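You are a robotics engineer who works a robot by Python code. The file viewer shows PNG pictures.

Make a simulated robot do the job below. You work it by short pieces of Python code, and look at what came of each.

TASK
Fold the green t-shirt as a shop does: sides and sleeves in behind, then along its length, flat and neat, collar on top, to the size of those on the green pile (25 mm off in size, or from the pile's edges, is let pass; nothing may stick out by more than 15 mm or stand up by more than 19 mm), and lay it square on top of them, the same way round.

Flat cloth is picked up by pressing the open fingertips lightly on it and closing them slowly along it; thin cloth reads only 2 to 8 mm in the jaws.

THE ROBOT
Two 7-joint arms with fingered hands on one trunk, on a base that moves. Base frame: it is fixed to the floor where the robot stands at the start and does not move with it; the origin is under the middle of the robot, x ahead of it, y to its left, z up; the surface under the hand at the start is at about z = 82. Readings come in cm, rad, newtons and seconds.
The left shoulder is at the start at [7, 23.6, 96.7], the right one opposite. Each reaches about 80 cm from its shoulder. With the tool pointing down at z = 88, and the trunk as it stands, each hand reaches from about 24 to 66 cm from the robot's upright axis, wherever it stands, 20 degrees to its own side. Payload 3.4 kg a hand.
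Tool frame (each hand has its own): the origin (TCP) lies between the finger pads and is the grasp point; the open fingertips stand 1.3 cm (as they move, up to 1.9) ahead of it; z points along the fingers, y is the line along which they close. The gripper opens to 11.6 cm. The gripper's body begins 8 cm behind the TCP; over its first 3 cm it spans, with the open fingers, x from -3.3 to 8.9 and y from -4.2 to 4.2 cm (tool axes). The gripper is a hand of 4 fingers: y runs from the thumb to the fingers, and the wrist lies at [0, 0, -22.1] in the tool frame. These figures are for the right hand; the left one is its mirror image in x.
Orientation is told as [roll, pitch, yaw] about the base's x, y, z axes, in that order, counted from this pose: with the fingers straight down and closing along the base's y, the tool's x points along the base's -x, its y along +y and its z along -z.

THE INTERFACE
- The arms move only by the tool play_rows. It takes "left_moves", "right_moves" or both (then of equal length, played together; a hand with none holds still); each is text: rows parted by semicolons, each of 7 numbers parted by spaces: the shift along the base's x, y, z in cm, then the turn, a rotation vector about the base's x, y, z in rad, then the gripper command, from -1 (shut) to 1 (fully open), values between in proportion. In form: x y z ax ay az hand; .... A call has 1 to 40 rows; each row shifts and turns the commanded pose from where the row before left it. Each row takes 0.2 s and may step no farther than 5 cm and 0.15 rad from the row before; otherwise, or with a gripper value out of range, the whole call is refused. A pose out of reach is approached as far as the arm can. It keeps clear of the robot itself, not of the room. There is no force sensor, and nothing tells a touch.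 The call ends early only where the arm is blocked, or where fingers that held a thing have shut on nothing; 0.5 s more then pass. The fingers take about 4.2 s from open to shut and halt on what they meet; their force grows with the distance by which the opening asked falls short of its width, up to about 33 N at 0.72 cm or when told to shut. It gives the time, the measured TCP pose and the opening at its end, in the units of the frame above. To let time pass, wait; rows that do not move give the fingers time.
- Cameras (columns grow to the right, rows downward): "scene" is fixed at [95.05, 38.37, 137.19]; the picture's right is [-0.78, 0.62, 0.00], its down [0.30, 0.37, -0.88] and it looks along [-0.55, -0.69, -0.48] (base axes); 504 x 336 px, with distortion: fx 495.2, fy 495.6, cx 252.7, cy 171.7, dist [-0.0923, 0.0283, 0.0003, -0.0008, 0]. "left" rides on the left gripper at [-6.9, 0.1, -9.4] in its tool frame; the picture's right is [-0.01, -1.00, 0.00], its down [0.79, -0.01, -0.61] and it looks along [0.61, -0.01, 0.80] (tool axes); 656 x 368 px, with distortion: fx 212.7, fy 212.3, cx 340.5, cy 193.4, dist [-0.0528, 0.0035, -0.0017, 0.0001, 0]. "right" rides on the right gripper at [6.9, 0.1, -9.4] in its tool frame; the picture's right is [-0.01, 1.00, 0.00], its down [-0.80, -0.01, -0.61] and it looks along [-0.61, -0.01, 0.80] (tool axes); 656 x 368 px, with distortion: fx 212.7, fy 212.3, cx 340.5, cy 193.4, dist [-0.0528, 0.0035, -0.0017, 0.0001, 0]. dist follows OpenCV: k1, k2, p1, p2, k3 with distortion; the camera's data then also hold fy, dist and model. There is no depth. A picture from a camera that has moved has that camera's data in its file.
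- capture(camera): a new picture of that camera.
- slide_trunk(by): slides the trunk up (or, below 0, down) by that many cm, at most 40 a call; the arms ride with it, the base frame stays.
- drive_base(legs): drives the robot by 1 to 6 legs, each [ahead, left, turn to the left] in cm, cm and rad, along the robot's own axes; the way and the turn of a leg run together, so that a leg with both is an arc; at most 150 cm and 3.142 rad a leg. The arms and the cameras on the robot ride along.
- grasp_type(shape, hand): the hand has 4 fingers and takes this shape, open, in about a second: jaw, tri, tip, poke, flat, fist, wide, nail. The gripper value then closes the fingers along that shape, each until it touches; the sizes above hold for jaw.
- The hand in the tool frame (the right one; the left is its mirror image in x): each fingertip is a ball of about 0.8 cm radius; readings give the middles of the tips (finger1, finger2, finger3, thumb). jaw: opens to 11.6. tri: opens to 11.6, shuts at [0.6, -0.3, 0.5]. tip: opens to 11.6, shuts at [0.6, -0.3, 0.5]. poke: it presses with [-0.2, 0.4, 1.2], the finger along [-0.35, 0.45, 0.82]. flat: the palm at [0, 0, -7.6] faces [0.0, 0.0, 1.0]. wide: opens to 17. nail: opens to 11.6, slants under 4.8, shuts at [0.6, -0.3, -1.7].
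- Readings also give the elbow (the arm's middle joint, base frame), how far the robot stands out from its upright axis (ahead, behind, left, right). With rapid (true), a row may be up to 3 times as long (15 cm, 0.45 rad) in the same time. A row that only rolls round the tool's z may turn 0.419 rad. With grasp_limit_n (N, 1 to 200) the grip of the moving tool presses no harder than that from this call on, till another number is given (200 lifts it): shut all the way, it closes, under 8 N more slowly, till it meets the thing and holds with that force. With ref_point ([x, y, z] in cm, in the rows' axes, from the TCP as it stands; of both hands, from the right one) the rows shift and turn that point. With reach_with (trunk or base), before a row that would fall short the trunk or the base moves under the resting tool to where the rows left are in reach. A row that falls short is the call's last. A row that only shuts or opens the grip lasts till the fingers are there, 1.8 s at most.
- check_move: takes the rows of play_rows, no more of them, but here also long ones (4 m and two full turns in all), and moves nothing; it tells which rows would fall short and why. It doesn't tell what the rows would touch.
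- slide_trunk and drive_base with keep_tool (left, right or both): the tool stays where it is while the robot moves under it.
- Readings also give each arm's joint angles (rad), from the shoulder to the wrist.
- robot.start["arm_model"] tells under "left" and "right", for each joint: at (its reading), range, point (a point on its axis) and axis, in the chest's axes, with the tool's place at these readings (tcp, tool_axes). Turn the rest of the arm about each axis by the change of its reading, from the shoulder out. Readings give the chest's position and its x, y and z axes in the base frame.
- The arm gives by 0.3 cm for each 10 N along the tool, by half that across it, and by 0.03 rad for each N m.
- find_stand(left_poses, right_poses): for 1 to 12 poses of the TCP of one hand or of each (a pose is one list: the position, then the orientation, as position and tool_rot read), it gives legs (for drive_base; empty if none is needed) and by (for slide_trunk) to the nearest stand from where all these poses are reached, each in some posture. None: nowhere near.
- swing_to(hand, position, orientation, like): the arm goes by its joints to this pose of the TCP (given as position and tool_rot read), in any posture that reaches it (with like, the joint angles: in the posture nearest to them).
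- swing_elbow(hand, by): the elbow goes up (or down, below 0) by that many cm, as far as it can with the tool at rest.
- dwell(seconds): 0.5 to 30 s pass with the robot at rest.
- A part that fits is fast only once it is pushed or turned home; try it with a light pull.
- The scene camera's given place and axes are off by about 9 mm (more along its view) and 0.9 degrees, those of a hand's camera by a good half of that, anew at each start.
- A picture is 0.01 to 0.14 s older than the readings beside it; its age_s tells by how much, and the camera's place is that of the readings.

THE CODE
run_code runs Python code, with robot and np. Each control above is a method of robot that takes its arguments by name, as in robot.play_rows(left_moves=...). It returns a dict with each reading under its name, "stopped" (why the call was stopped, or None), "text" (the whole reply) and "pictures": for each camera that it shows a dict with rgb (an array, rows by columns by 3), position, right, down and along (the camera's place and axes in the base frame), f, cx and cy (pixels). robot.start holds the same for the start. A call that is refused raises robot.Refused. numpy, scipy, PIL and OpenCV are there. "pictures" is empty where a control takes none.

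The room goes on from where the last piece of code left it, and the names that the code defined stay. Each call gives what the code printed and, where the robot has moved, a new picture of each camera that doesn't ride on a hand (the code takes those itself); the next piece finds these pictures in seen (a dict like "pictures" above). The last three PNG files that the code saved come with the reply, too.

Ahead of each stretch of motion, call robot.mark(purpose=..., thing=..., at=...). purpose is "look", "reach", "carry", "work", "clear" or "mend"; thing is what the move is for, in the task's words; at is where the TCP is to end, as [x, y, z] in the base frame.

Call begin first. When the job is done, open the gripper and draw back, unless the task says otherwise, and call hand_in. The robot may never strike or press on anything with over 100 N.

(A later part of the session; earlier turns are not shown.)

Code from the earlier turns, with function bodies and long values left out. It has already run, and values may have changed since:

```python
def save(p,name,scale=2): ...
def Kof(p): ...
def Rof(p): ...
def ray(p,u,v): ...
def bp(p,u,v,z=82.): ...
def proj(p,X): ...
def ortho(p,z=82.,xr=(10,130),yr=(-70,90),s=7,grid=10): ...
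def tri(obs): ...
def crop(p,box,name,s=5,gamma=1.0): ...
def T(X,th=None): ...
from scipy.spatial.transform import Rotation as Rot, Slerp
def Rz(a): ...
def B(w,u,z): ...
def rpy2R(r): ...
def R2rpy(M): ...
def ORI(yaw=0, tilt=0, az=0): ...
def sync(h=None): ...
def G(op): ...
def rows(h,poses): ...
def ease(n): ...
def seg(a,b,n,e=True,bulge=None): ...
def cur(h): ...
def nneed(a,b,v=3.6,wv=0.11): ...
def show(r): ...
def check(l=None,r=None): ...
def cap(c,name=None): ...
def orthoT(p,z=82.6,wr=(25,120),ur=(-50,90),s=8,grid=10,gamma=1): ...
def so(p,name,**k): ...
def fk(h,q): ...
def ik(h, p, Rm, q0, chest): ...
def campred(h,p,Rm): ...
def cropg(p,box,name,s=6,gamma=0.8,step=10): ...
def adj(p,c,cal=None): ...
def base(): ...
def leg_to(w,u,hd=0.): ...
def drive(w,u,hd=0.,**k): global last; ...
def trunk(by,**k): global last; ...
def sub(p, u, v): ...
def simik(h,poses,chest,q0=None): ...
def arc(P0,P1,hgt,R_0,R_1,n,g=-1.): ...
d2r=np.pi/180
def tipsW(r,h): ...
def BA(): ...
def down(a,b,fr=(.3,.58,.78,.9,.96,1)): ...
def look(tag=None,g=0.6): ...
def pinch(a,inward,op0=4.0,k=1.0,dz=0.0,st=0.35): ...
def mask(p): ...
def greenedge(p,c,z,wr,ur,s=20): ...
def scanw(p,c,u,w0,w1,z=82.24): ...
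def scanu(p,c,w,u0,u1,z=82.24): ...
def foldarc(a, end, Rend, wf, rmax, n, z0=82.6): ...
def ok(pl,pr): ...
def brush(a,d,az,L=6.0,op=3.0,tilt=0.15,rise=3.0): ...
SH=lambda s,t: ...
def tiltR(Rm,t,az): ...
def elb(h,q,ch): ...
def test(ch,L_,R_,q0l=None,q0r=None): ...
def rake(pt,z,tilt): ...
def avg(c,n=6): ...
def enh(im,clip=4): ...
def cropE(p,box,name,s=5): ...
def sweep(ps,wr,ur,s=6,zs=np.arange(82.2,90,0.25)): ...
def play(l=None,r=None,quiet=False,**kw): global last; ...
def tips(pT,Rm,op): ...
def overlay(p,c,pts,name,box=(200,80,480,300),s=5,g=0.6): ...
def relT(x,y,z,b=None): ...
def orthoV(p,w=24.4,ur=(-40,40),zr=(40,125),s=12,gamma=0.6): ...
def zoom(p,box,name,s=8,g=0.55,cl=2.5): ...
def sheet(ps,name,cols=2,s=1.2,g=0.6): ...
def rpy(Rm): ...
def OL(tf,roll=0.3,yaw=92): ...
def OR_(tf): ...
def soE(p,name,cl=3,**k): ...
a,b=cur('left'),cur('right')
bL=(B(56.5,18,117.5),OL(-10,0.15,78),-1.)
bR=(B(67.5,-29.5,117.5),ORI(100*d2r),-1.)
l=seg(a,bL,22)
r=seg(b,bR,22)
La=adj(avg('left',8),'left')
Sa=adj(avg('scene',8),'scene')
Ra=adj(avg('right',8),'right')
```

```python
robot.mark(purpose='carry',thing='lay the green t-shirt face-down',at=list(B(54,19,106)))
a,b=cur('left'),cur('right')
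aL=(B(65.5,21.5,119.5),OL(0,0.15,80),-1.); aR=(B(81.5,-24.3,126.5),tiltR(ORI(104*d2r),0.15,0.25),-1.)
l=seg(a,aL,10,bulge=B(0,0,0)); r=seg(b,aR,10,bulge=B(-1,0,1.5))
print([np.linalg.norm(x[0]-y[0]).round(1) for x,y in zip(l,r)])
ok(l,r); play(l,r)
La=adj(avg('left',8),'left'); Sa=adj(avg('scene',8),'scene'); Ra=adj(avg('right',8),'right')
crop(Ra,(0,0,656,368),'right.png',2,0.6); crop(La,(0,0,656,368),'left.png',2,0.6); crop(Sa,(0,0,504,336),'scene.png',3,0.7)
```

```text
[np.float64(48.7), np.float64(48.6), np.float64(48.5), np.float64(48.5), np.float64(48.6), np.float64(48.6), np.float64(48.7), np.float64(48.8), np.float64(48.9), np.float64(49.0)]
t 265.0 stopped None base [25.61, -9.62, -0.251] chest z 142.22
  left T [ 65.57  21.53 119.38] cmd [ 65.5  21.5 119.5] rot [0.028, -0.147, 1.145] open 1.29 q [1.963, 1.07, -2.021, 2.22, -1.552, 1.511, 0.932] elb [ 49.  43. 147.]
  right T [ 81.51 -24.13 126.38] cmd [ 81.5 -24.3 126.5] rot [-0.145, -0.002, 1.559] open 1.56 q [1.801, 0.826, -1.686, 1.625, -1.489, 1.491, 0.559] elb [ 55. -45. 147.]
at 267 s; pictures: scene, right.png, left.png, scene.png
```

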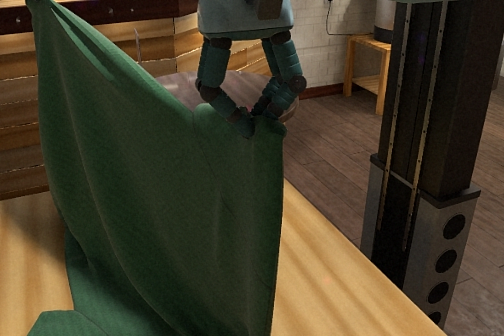

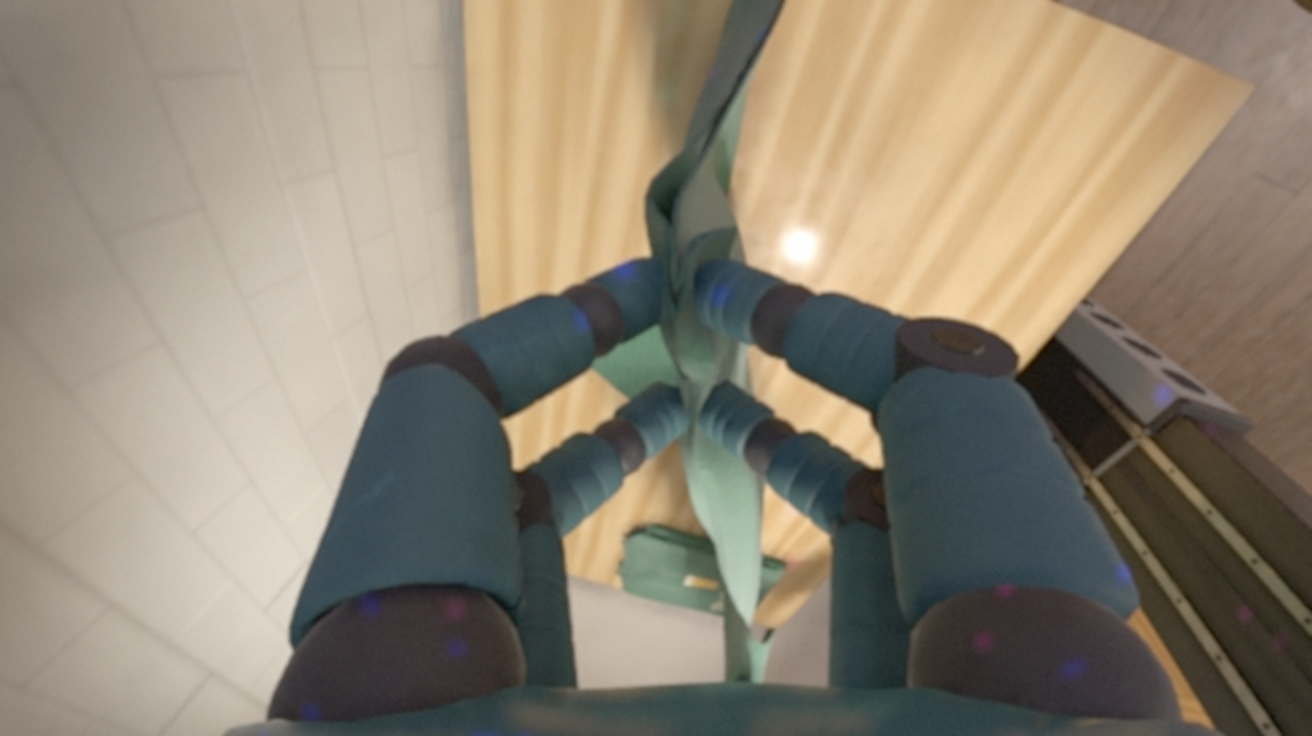

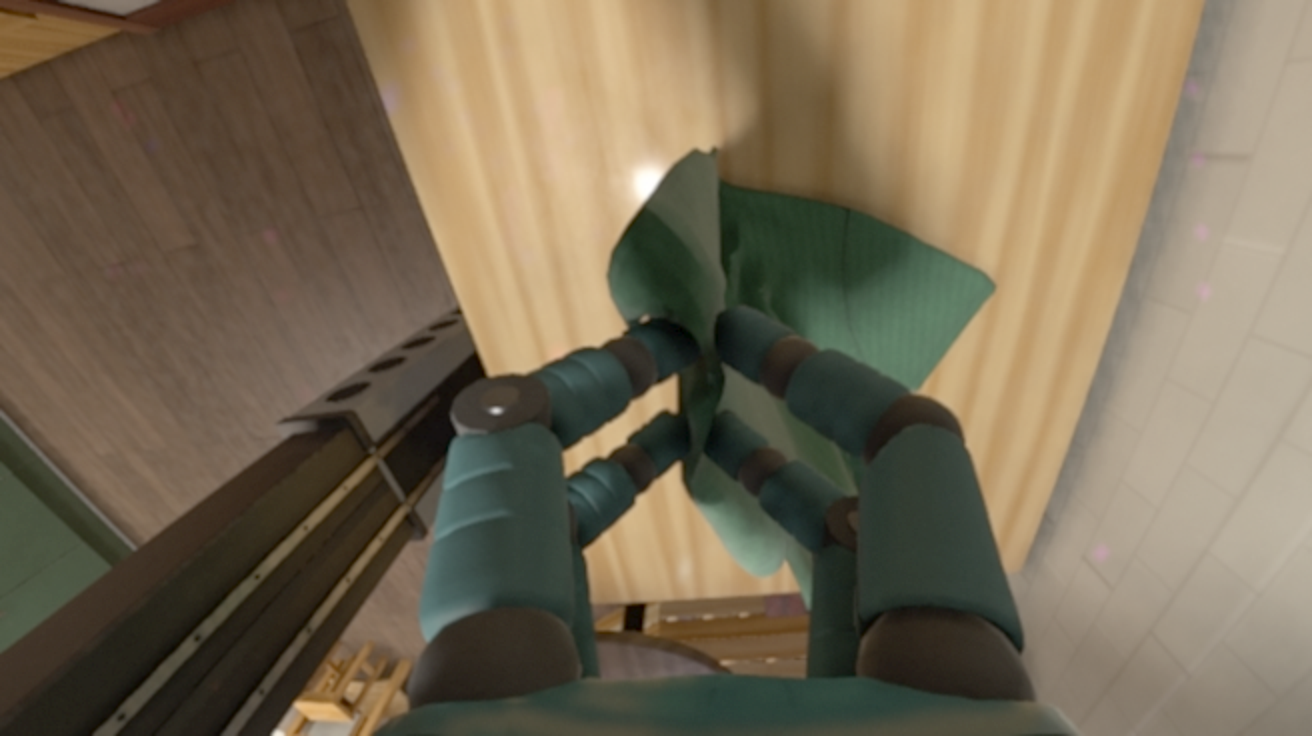

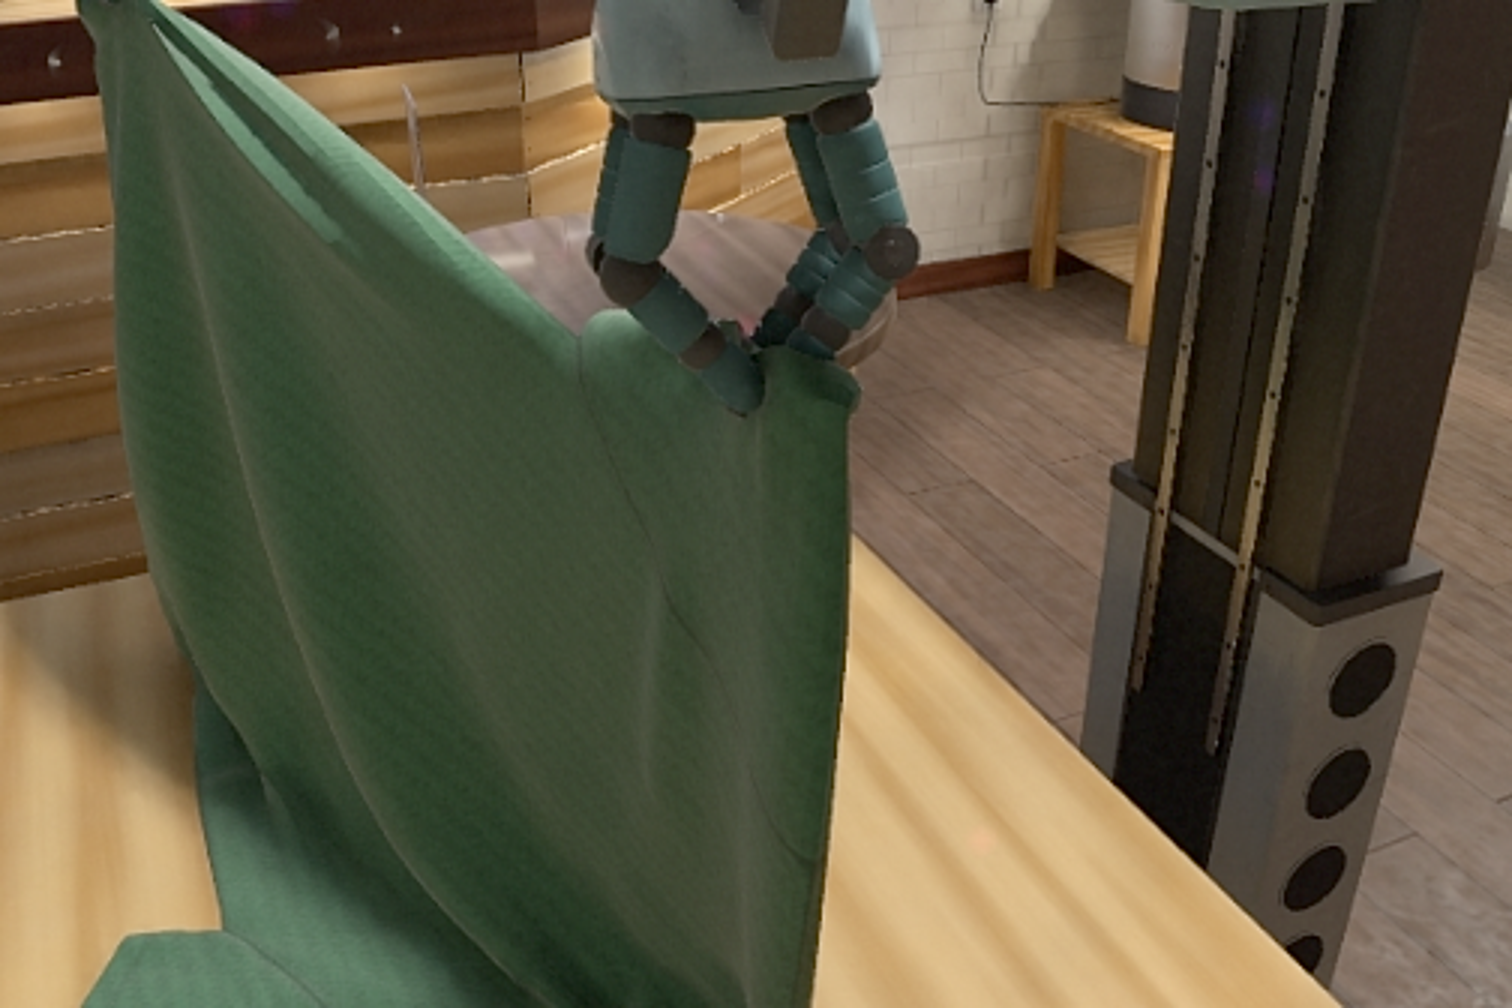

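```python
for px in [(365,1),(391,1),(372,45),(366,75)]:
    print(px,[T(bp(Ra,*px,z)).round(1).tolist() for z in (83,90,100,110)])
for px in [(195,680),(200,790),(222,928),(160,590)]:
    print(px,[T(bp(Sa,px[0]/3,px[1]/3,z)).round(1).tolist() for z in (82.3,86,90)])
zoom(Ra,(280,0,440,130),'right.png',8,g=0.55)
zoom(Sa,(20,150,160,336),'scene.png',6,g=0.5)
```

```text
(365, 1) [[86.4, -35.0, 83.0], [85.8, -34.4, 90.0], [85.0, -33.5, 100.0], [84.1, -32.6, 110.0]]
(391, 1) [[81.7, -36.1, 83.0], [81.8, -35.3, 90.0], [81.8, -34.3, 100.0], [81.8, -33.2, 110.0]]
(372, 45) [[83.0, -28.5, 83.0], [82.8, -28.8, 90.0], [82.6, -29.1, 100.0], [82.4, -29.5, 110.0]]
(366, 75) [[82.5, -22.9, 83.0], [82.5, -23.9, 90.0], [82.3, -25.3, 100.0], [82.2, -26.7, 110.0]]
(195, 680) [[84.4, -25.7, 82.3], [84.3, -19.8, 86.0], [84.2, -13.5, 90.0]]
(200, 790) [[85.3, -13.8, 82.3], [85.2, -8.7, 86.0], [85.0, -3.2, 90.0]]
(222, 928) [[85.5, -1.5, 82.3], [85.4, 2.8, 86.0], [85.2, 7.4, 90.0]]
(160, 590) [[85.6, -38.7, 82.3], [85.4, -31.9, 86.0], [85.2, -24.6, 90.0]]
at 267 s; pictures: right.png, scene.png
```

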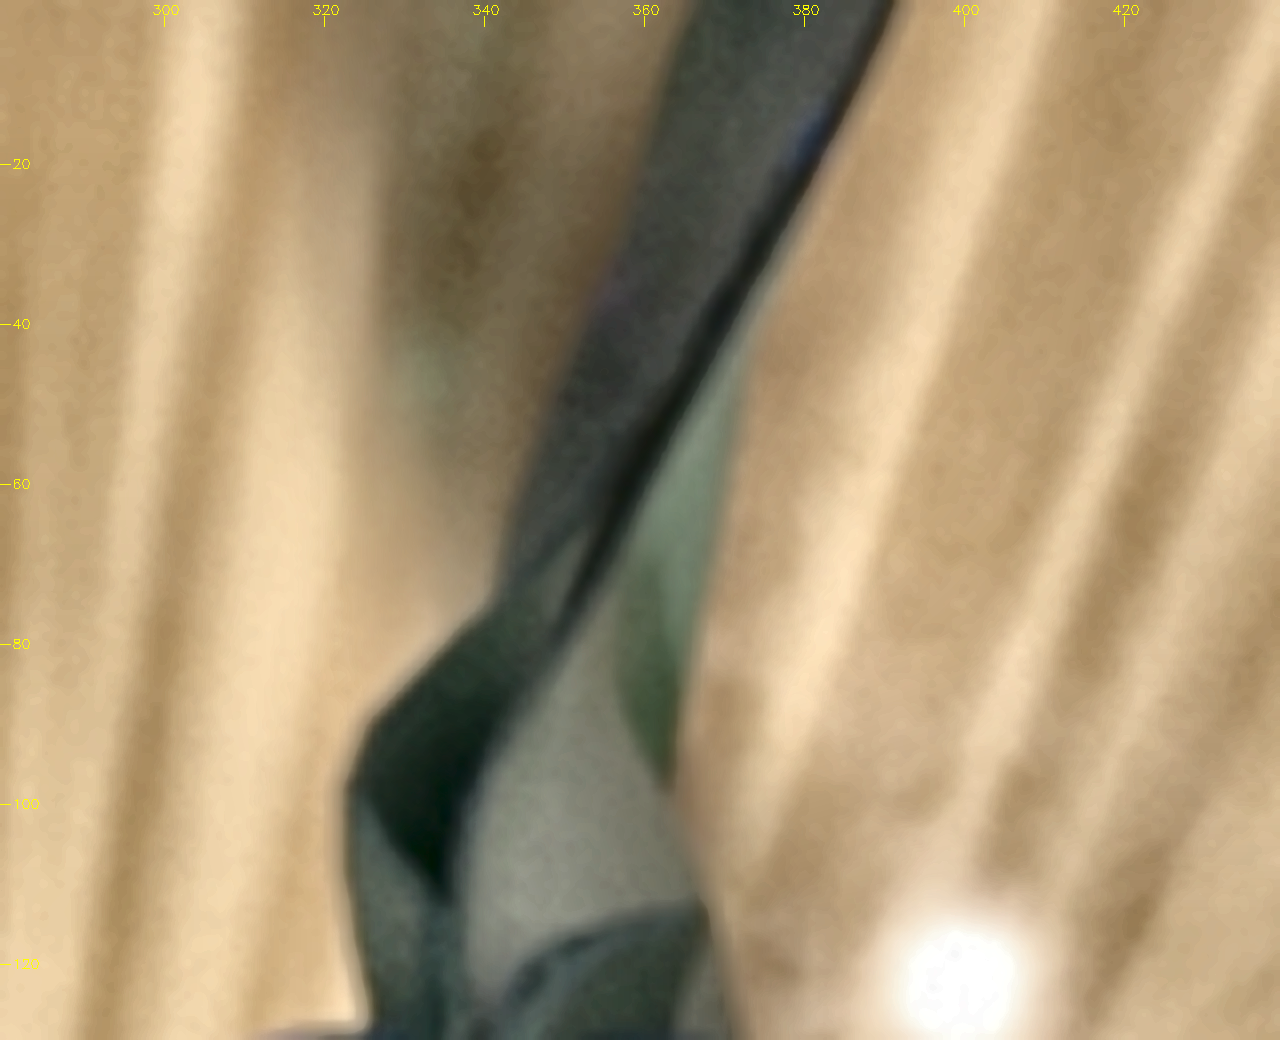

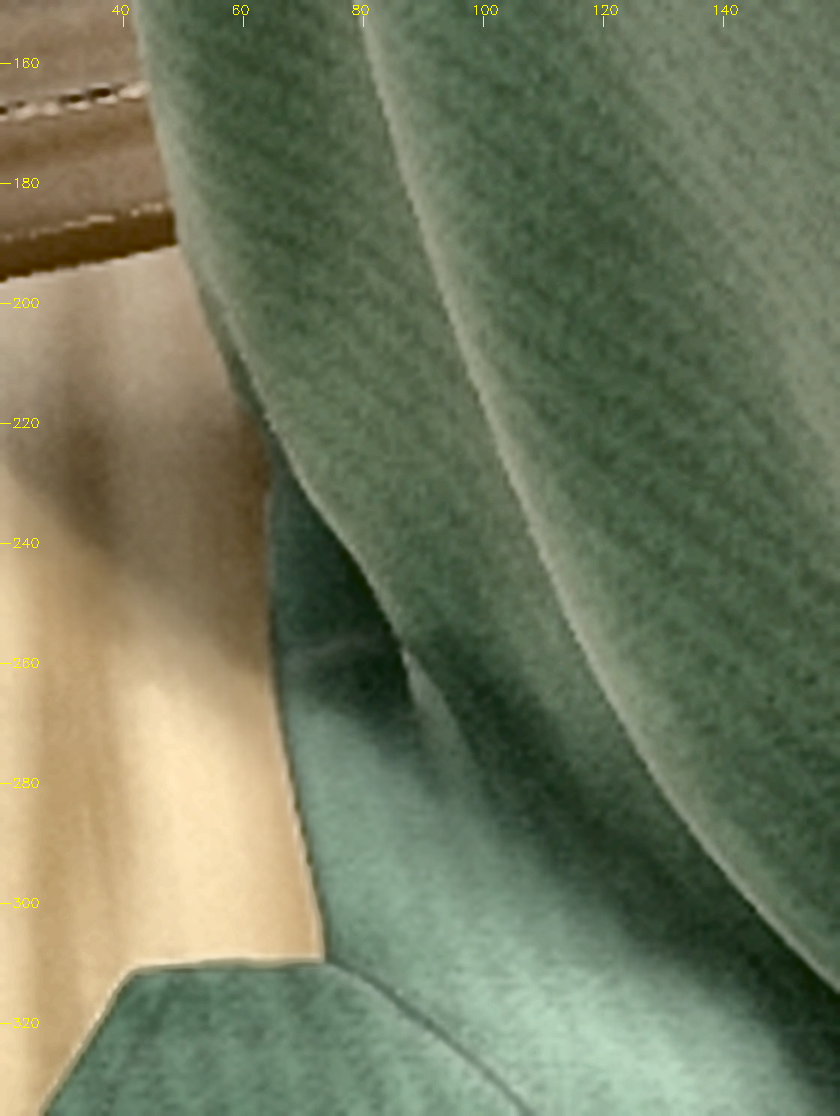

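```python
def path(keys,n):
    # keys: list of poses; smooth pass through them by chord length
    from scipy.interpolate import PchipInterpolator
    P=np.array([k[0] for k in keys]); d=np.r_[0,np.cumsum(np.linalg.norm(np.diff(P,axis=0),axis=1)+1e-3)]; d/=d[-1]
    return pathT(keys,d,n)
def pathT(keys,d,n,e=True):
    from scipy.interpolate import PchipInterpolator
    P=np.array([k[0] for k in keys]); f=PchipInterpolator(d,P); sl=Slerp(d,Rot.from_matrix([k[1] for k in keys]))
    ts=ease(n) if e else np.arange(1,n+1)/n
    return [(f(min(t,1)),sl(min(t,1)).as_matrix(),float(np.interp(t,d,[k[2] for k in keys]))) for t in ts]
kl=[cur('left'),(B(65,21.2,118.5),OL(0,0.15,80),-1.),(B(60,18,114),OL(0,0.15,85),-1.),(B(54,14.6,109),OL(-5,0.2,88),-1.)]
kr=[cur('right'),(B(80.5,-25,121.5),tiltR(ORI(104*d2r),0.1,0.25),-1.),(B(67.5,-29.3,110),ORI(97*d2r),-1.),(B(52,-32.7,97),ORI(88*d2r),-1.)]
d=[0,.14,.55,1]; l,r=pathT(kl,d,20),pathT(kr,d,20)
print([np.linalg.norm(x[0]-y[0]).round(1) for x,y in zip(l,r)])
ok(l,r); play(l,r)
La=adj(avg('left',8),'left'); Sa=adj(avg('scene',8),'scene'); Ra=adj(avg('right',8),'right')
soE(La,'a.png',z=82.4,wr=(35,105),ur=(-45,40),s=13,gamma=0.6)
soE(Sa,'b.png',z=82.4,wr=(35,105),ur=(-50,20),s=13,gamma=0.7)
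crop(Ra,(0,0,656,368),'right.png',2,0.6)
```

```text
[np.float64(49.0), np.float64(48.9), np.float64(48.9), np.float64(48.8), np.float64(48.7), np.float64(48.6), np.float64(48.5), np.float64(48.3), np.float64(48.2), np.float64(48.1), np.float64(48.0), np.float64(48.0), np.float64(48.1), np.float64(48.1), np.float64(48.2), np.float64(48.3), np.float64(48.5), np.float64(48.6), np.float64(48.7), np.float64(48.8)]
t 271.0 stopped None base [25.61, -9.62, -0.251] chest z 142.22
  left T [ 54.13  14.58 108.89] cmd [ 54.   14.6 109. ] rot [0.099, -0.195, 1.265] open 1.29 q [1.677, 0.775, -2.145, 2.395, -1.794, 1.374, 1.585] elb [ 56.  38. 143.]
  right T [ 51.98 -32.62  96.97] cmd [ 52.  -32.7  97. ] rot [-0.002, -0.005, 1.288] open 1.55 q [1.19, 1.421, -2.143, 2.281, -2.349, 0.949, 1.175] elb [ 40. -53. 138.]
at 271 s; pictures: scene, a.png, b.png, right.png
```

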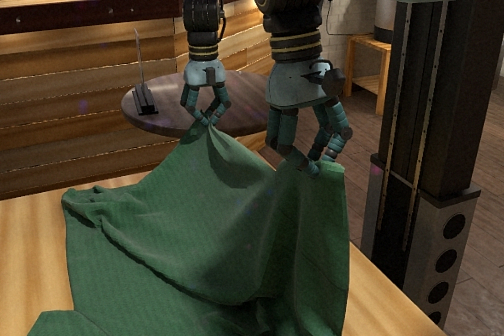

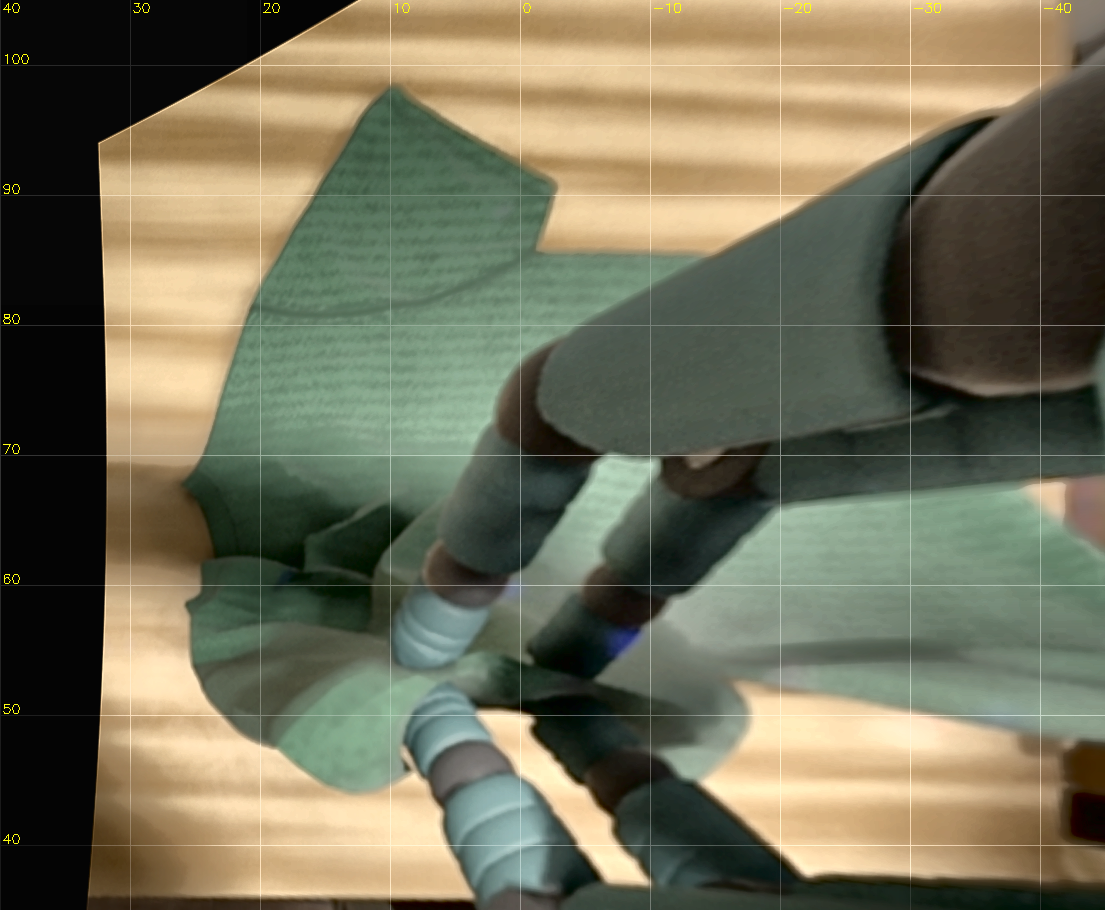

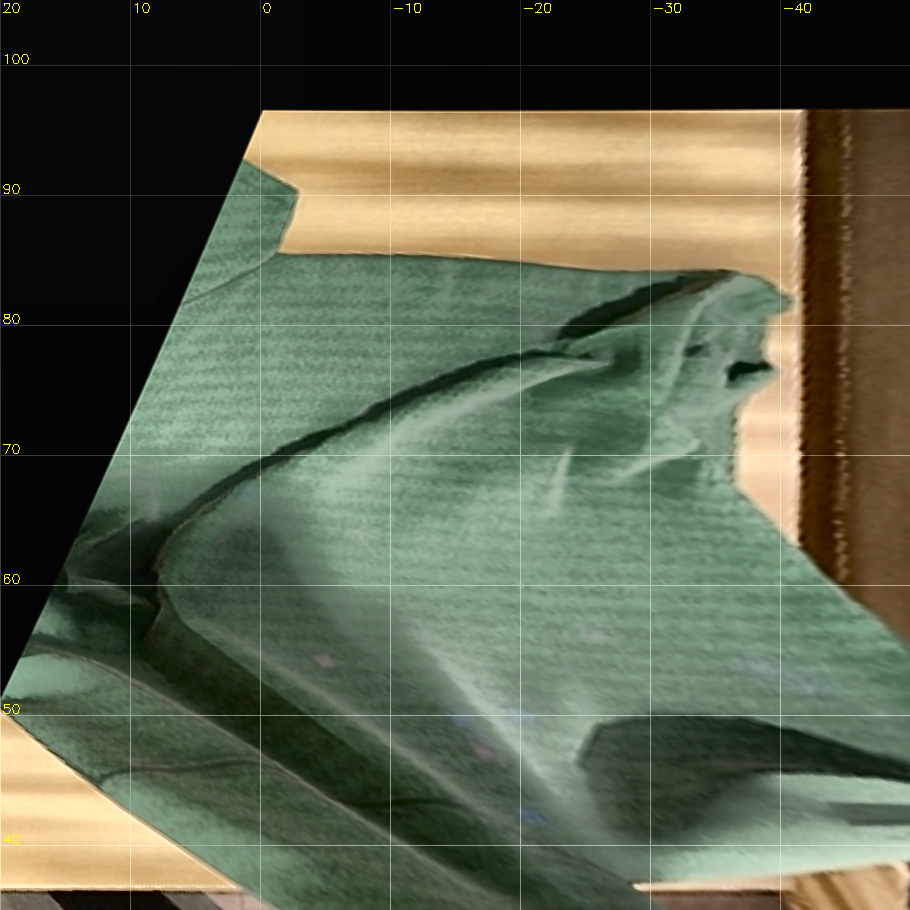

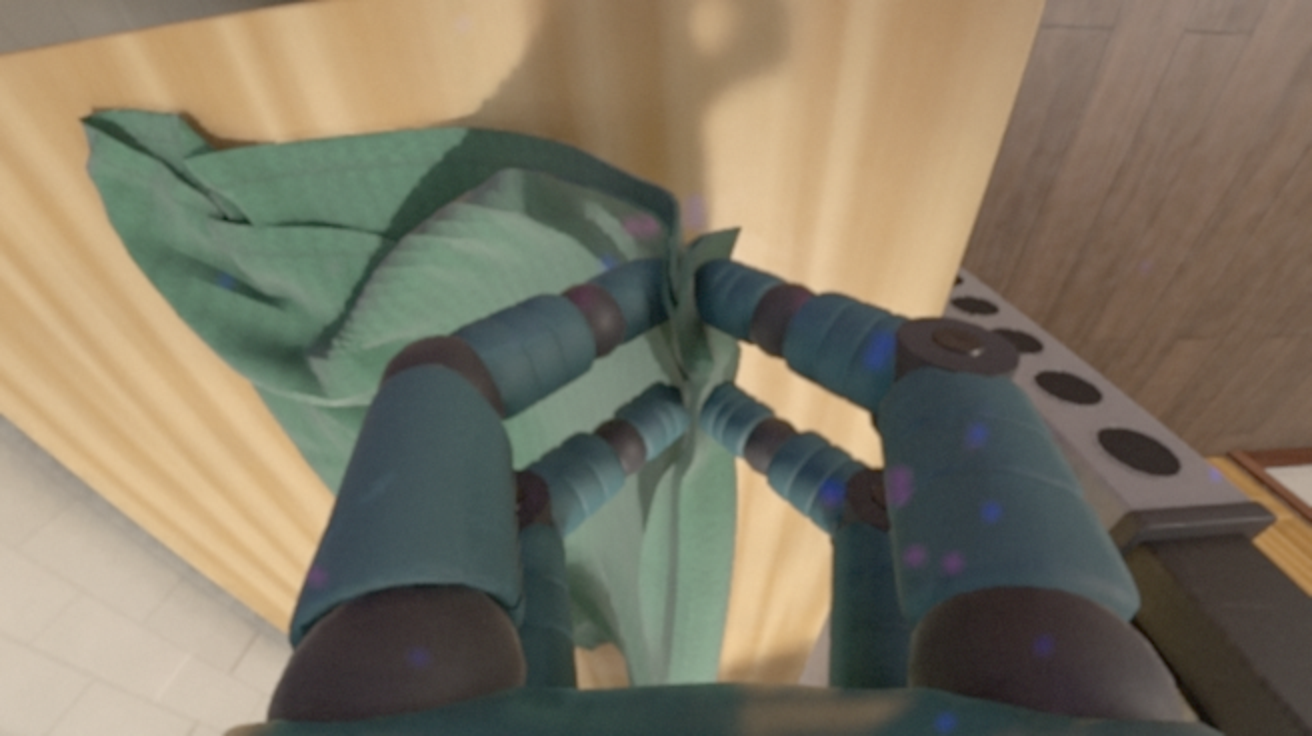

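```python
robot.mark(purpose='mend',thing='lift the green t-shirt to realign its layers',at=list(B(99,24,153)))
a,b=cur('left'),cur('right')
bL=(B(98,24,152.5),OL(48,0.22,80),-1.); bR=(B(101,-23.4,144),tiltR(ORI(92*d2r),44*d2r,0),-1.)
l=seg(a,bL,22); r=seg(b,bR,22)
print([np.linalg.norm(x[0]-y[0]).round(1) for x,y in zip(l,r)])
ok(l,r); play(l,r)
L,R,S=look()
```

```text
[np.float64(48.8), np.float64(48.8), np.float64(48.8), np.float64(48.7), np.float64(48.7), np.float64(48.6), np.float64(48.6), np.float64(48.6), np.float64(48.5), np.float64(48.5), np.float64(48.4), np.float64(48.4), np.float64(48.4), np.float64(48.4), np.float64(48.3), np.float64(48.3), np.float64(48.3), np.float64(48.3), np.float64(48.3), np.float64(48.3), np.float64(48.3), np.float64(48.2)]
t 276.6 stopped None base [25.61, -9.62, -0.253] chest z 142.22
  left T [ 98.17  23.99 152.35] cmd [ 98.   24.  152.5] rot [-0.822, -0.276, 1.365] open 1.28 q [2.159, 0.492, -1.775, 1.009, -1.785, 1.3, 0.433] elb [ 56.  31. 156.]
  right T [101.08 -23.23 143.95] cmd [101.  -23.4 144. ] rot [-0.763, 0.026, 1.34] open 1.53 q [1.887, 0.445, -1.518, 0.962, -1.838, 1.227, 0.522] elb [ 59. -36. 150.]
at 279 s; pictures: scene, left.png, right.png, scene.png
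```

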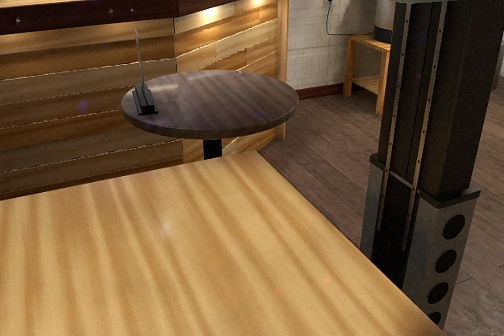

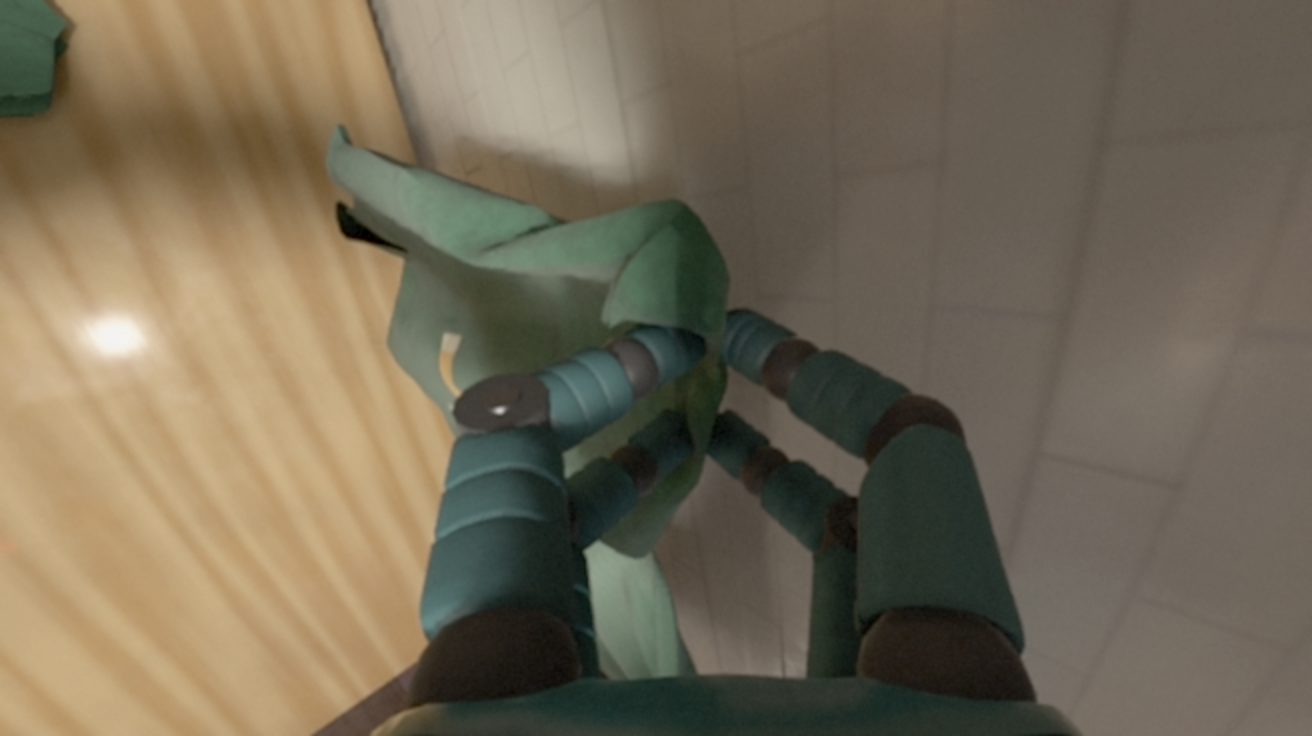

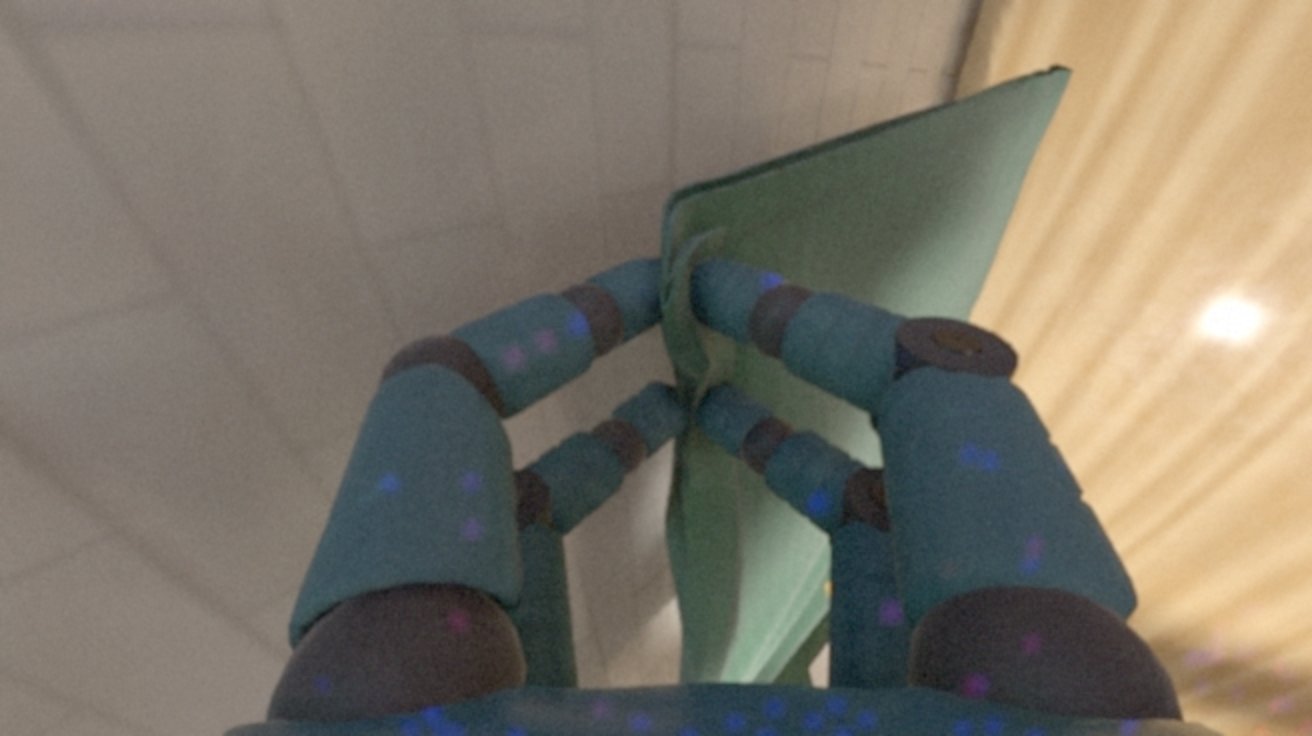

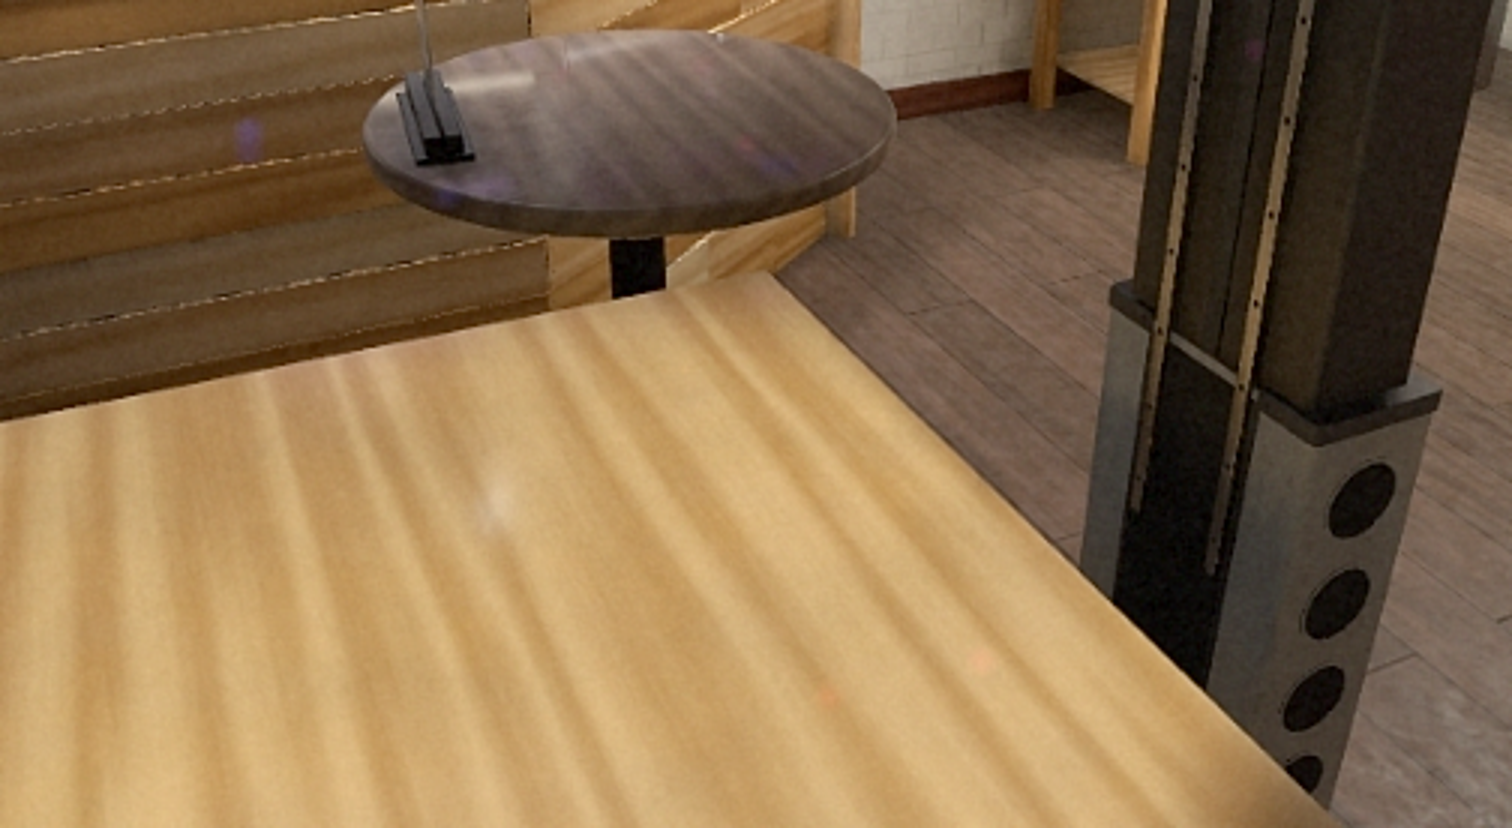

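```python
robot.mark(purpose='carry',thing='lay the green t-shirt face-down',at=list(B(55,18,116)))
a,b=cur('left'),cur('right')
bL=(B(55.5,18.5,115.5),OL(-12,0.2,80),-1.); bR=(B(58.5,-29,107),ORI(92*d2r),-1.)
l=seg(a,bL,20); r=seg(b,bR,20)
ok(l,r); play(l,r)
La=adj(avg('left',8),'left'); Sa=adj(avg('scene',8),'scene'); Ra=adj(avg('right',8),'right')
soE(La,'a.png',z=82.4,wr=(35,105),ur=(-45,40),s=13,gamma=0.6)
crop(Sa,(0,0,504,336),'scene.png',3,0.7)
crop(Ra,(0,0,656,368),'right.png',2,0.6)
```

```text
t 283.2 stopped None base [25.61, -9.62, -0.251] chest z 142.3
  left T [ 55.56  18.48 115.41] cmd [ 55.5  18.5 115.5] rot [0.239, -0.157, 1.108] open 1.29 q [1.857, 0.977, -2.077, 2.388, -1.499, 1.511, 1.159] elb [ 51.  42. 146.]
  right T [ 58.42 -28.83 106.98] cmd [ 58.5 -29.  107. ] rot [0.0, 0.0, 1.353] open 1.53 q [1.367, 1.365, -1.887, 2.372, -1.986, 1.251, 1.052] elb [ 43. -53. 140.]
at 284 s; pictures: scene, a.png, scene.png, right.png
```

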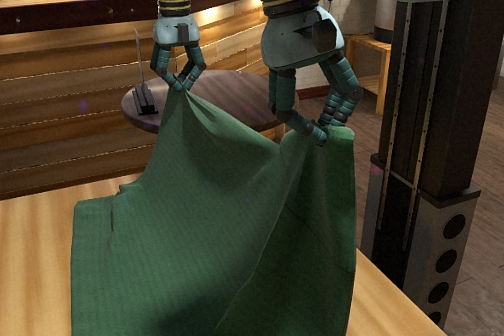

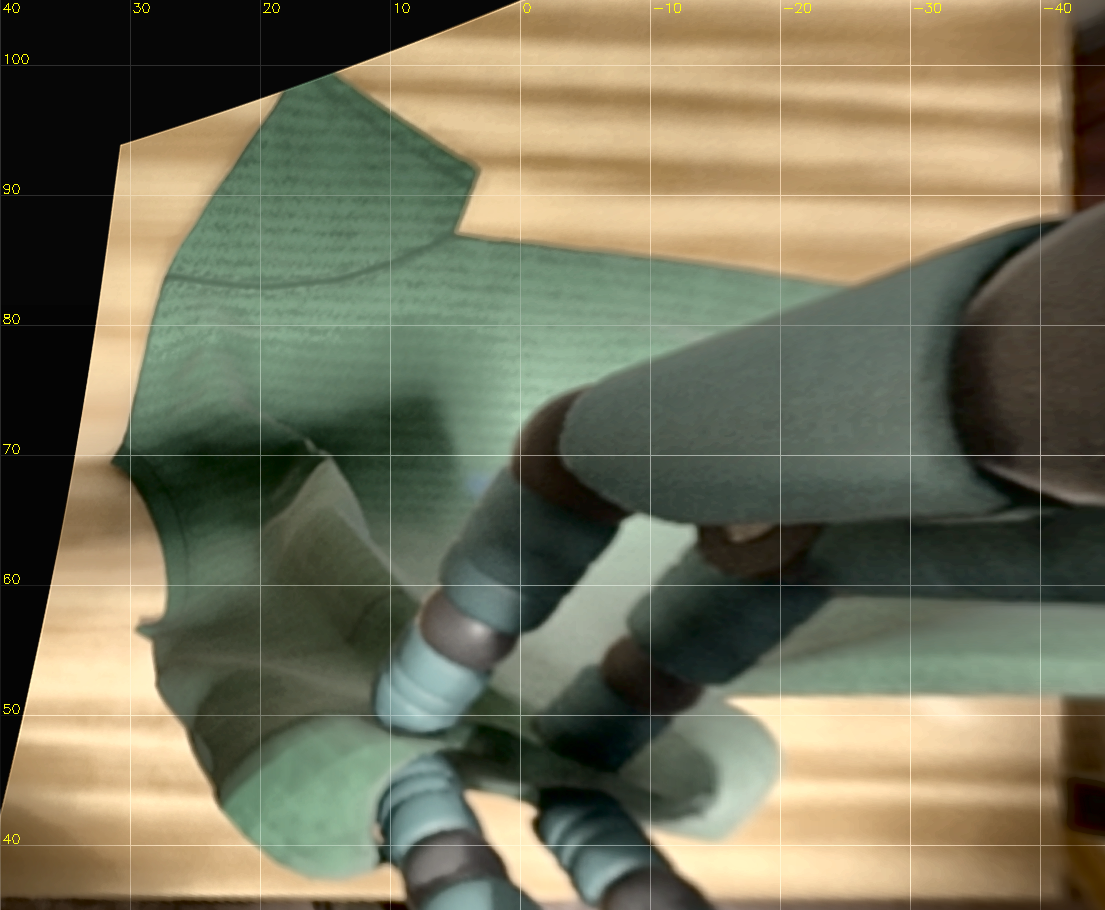

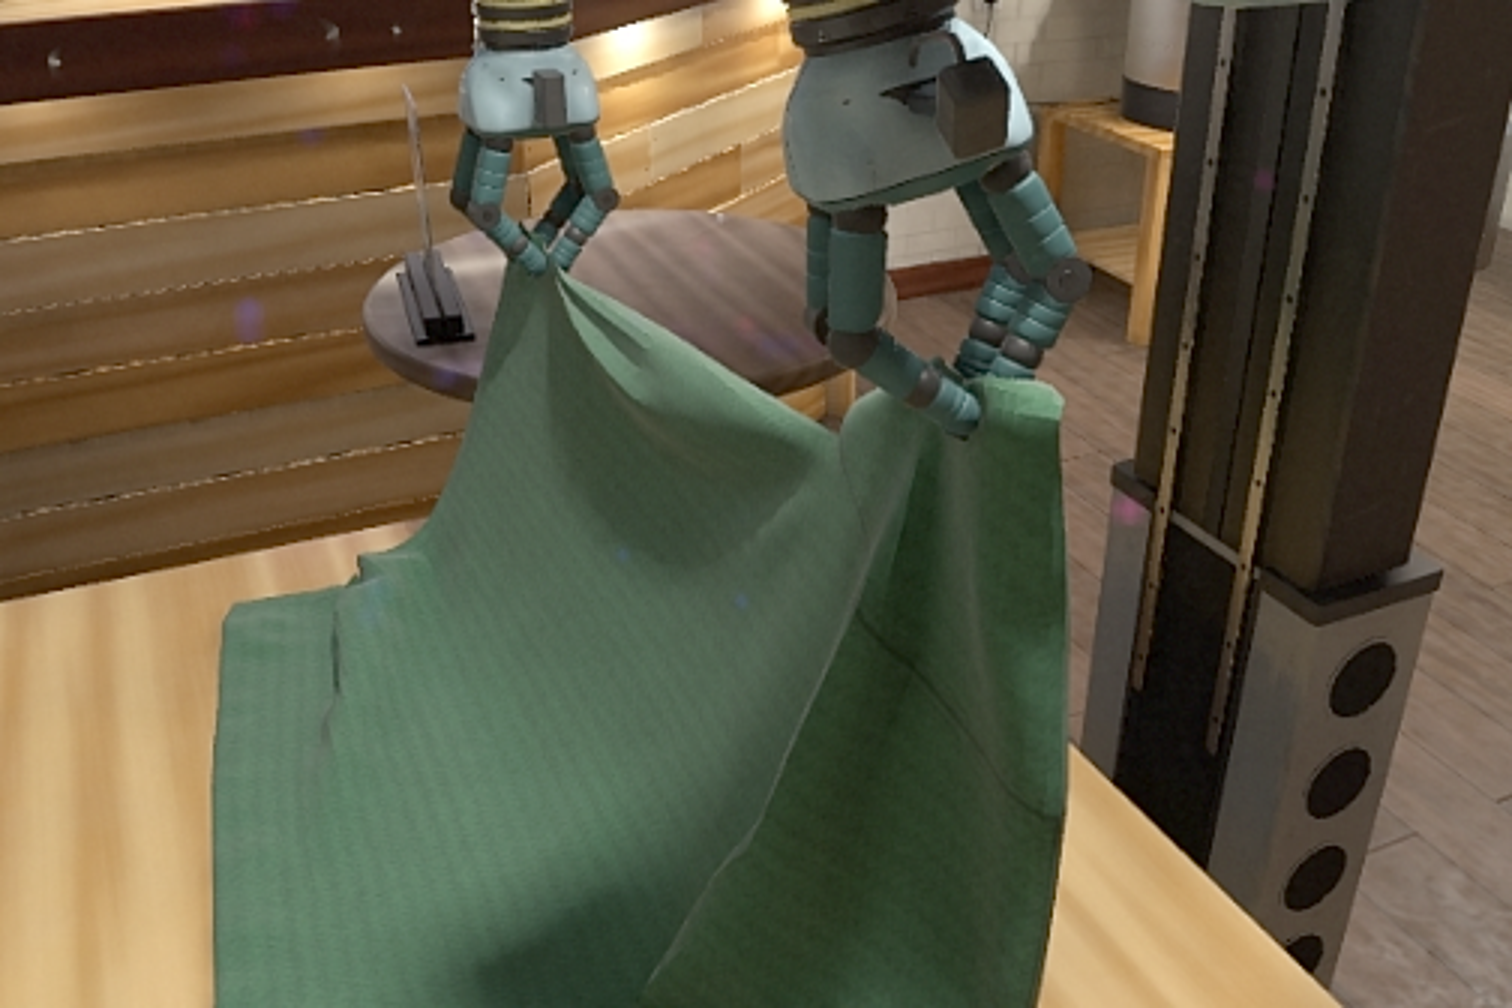

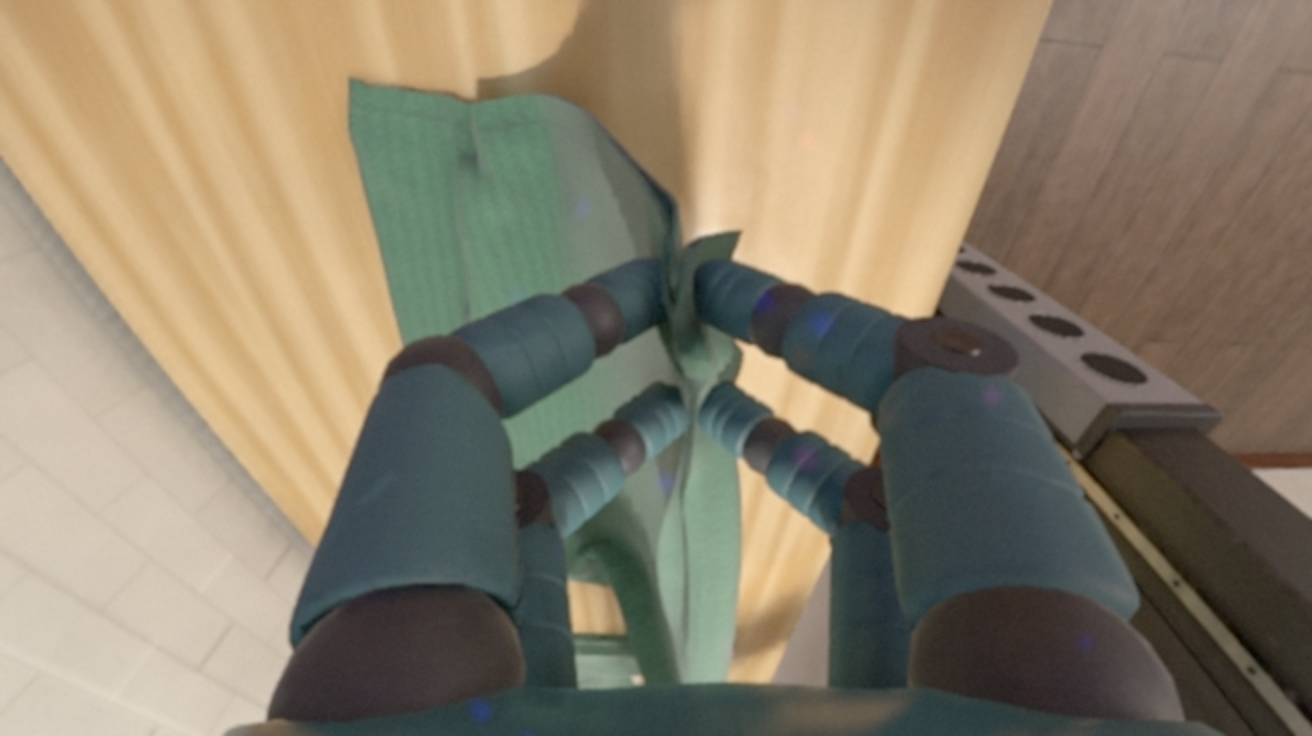

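```python
robot.mark(purpose='carry',thing='lay the green t-shirt face-down',at=list(B(30,20,87)))
drive(-1,-3,0.,keep_tool='both')
a,b=cur('left'),cur('right')
bL=(B(30,20,87.5),OL(12,0.1,108),-1.); bR=(B(35.5,-27.8,86),tiltR(ORI(85*d2r),0.2,0),-1.)
l=seg(a,bL,16,bulge=B(-3,0,0.5)); r=seg(b,bR,16,bulge=B(-3,0,0.5))
print([np.linalg.norm(x[0]-y[0]).round(1) for x,y in zip(l,r)])
ok(l,r); play(l,r)
La=adj(avg('left',8),'left'); Sa=adj(avg('scene',8),'scene'); Ra=adj(avg('right',8),'right')
soE(Sa,'a.png',z=82.3,wr=(28,100),ur=(-45,30),s=14,gamma=0.7)
crop(La,(0,0,656,368),'left.png',2,0.6)
crop(Ra,(0,0,656,368),'right.png',2,0.6)
```

```text
t 290.1 stopped None base [-1.25, -3.11, -0.249] chest z 142.2
  left T [ 55.97  18.46 115.39] cmd [ 55.97  18.46 115.39] rot [0.241, -0.157, 1.107] open 1.29 q [1.651, 0.347, -1.951, 0.949, -1.363, 1.607, 0.367] elb [ 33.  27. 143.]
  right T [ 58.82 -28.89 106.89] cmd [ 58.82 -28.89 106.89] rot [0.0, 0.0, 1.349] open 1.53 q [1.405, 0.565, -1.726, 1.005, -1.562, 1.286, 0.419] elb [ 31. -39. 138.]
base T [-0.435 -3.323  0.003]
[np.float64(48.2), np.float64(48.1), np.float64(48.1), np.float64(48.1), np.float64(48.1), np.float64(48.0), np.float64(48.0), np.float64(48.0), np.float64(48.0), np.float64(48.0), np.float64(48.0), np.float64(48.1), np.float64(48.1), np.float64(48.1), np.float64(48.1), np.float64(48.1)]
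t 294.2 stopped None base [-1.24, -3.11, -0.249] chest z 142.16
  left T [29.9  20.01 87.56] cmd [30.  20.  87.5] rot [-0.23, -0.024, 1.642] open 1.29 q [1.058, 0.836, -2.225, 1.918, -2.728, 0.965, 2.051] elb [ 23.  39. 131.]
  right T [ 35.42 -27.76  86.04] cmd [ 35.5 -27.8  86. ] rot [-0.197, -0.017, 1.236] open 1.53 q [0.918, 0.904, -1.958, 1.721, -2.555, 0.768, 1.468] elb [ 21. -47. 130.]
at 294 s; pictures: scene, a.png, left.png, right.png
```

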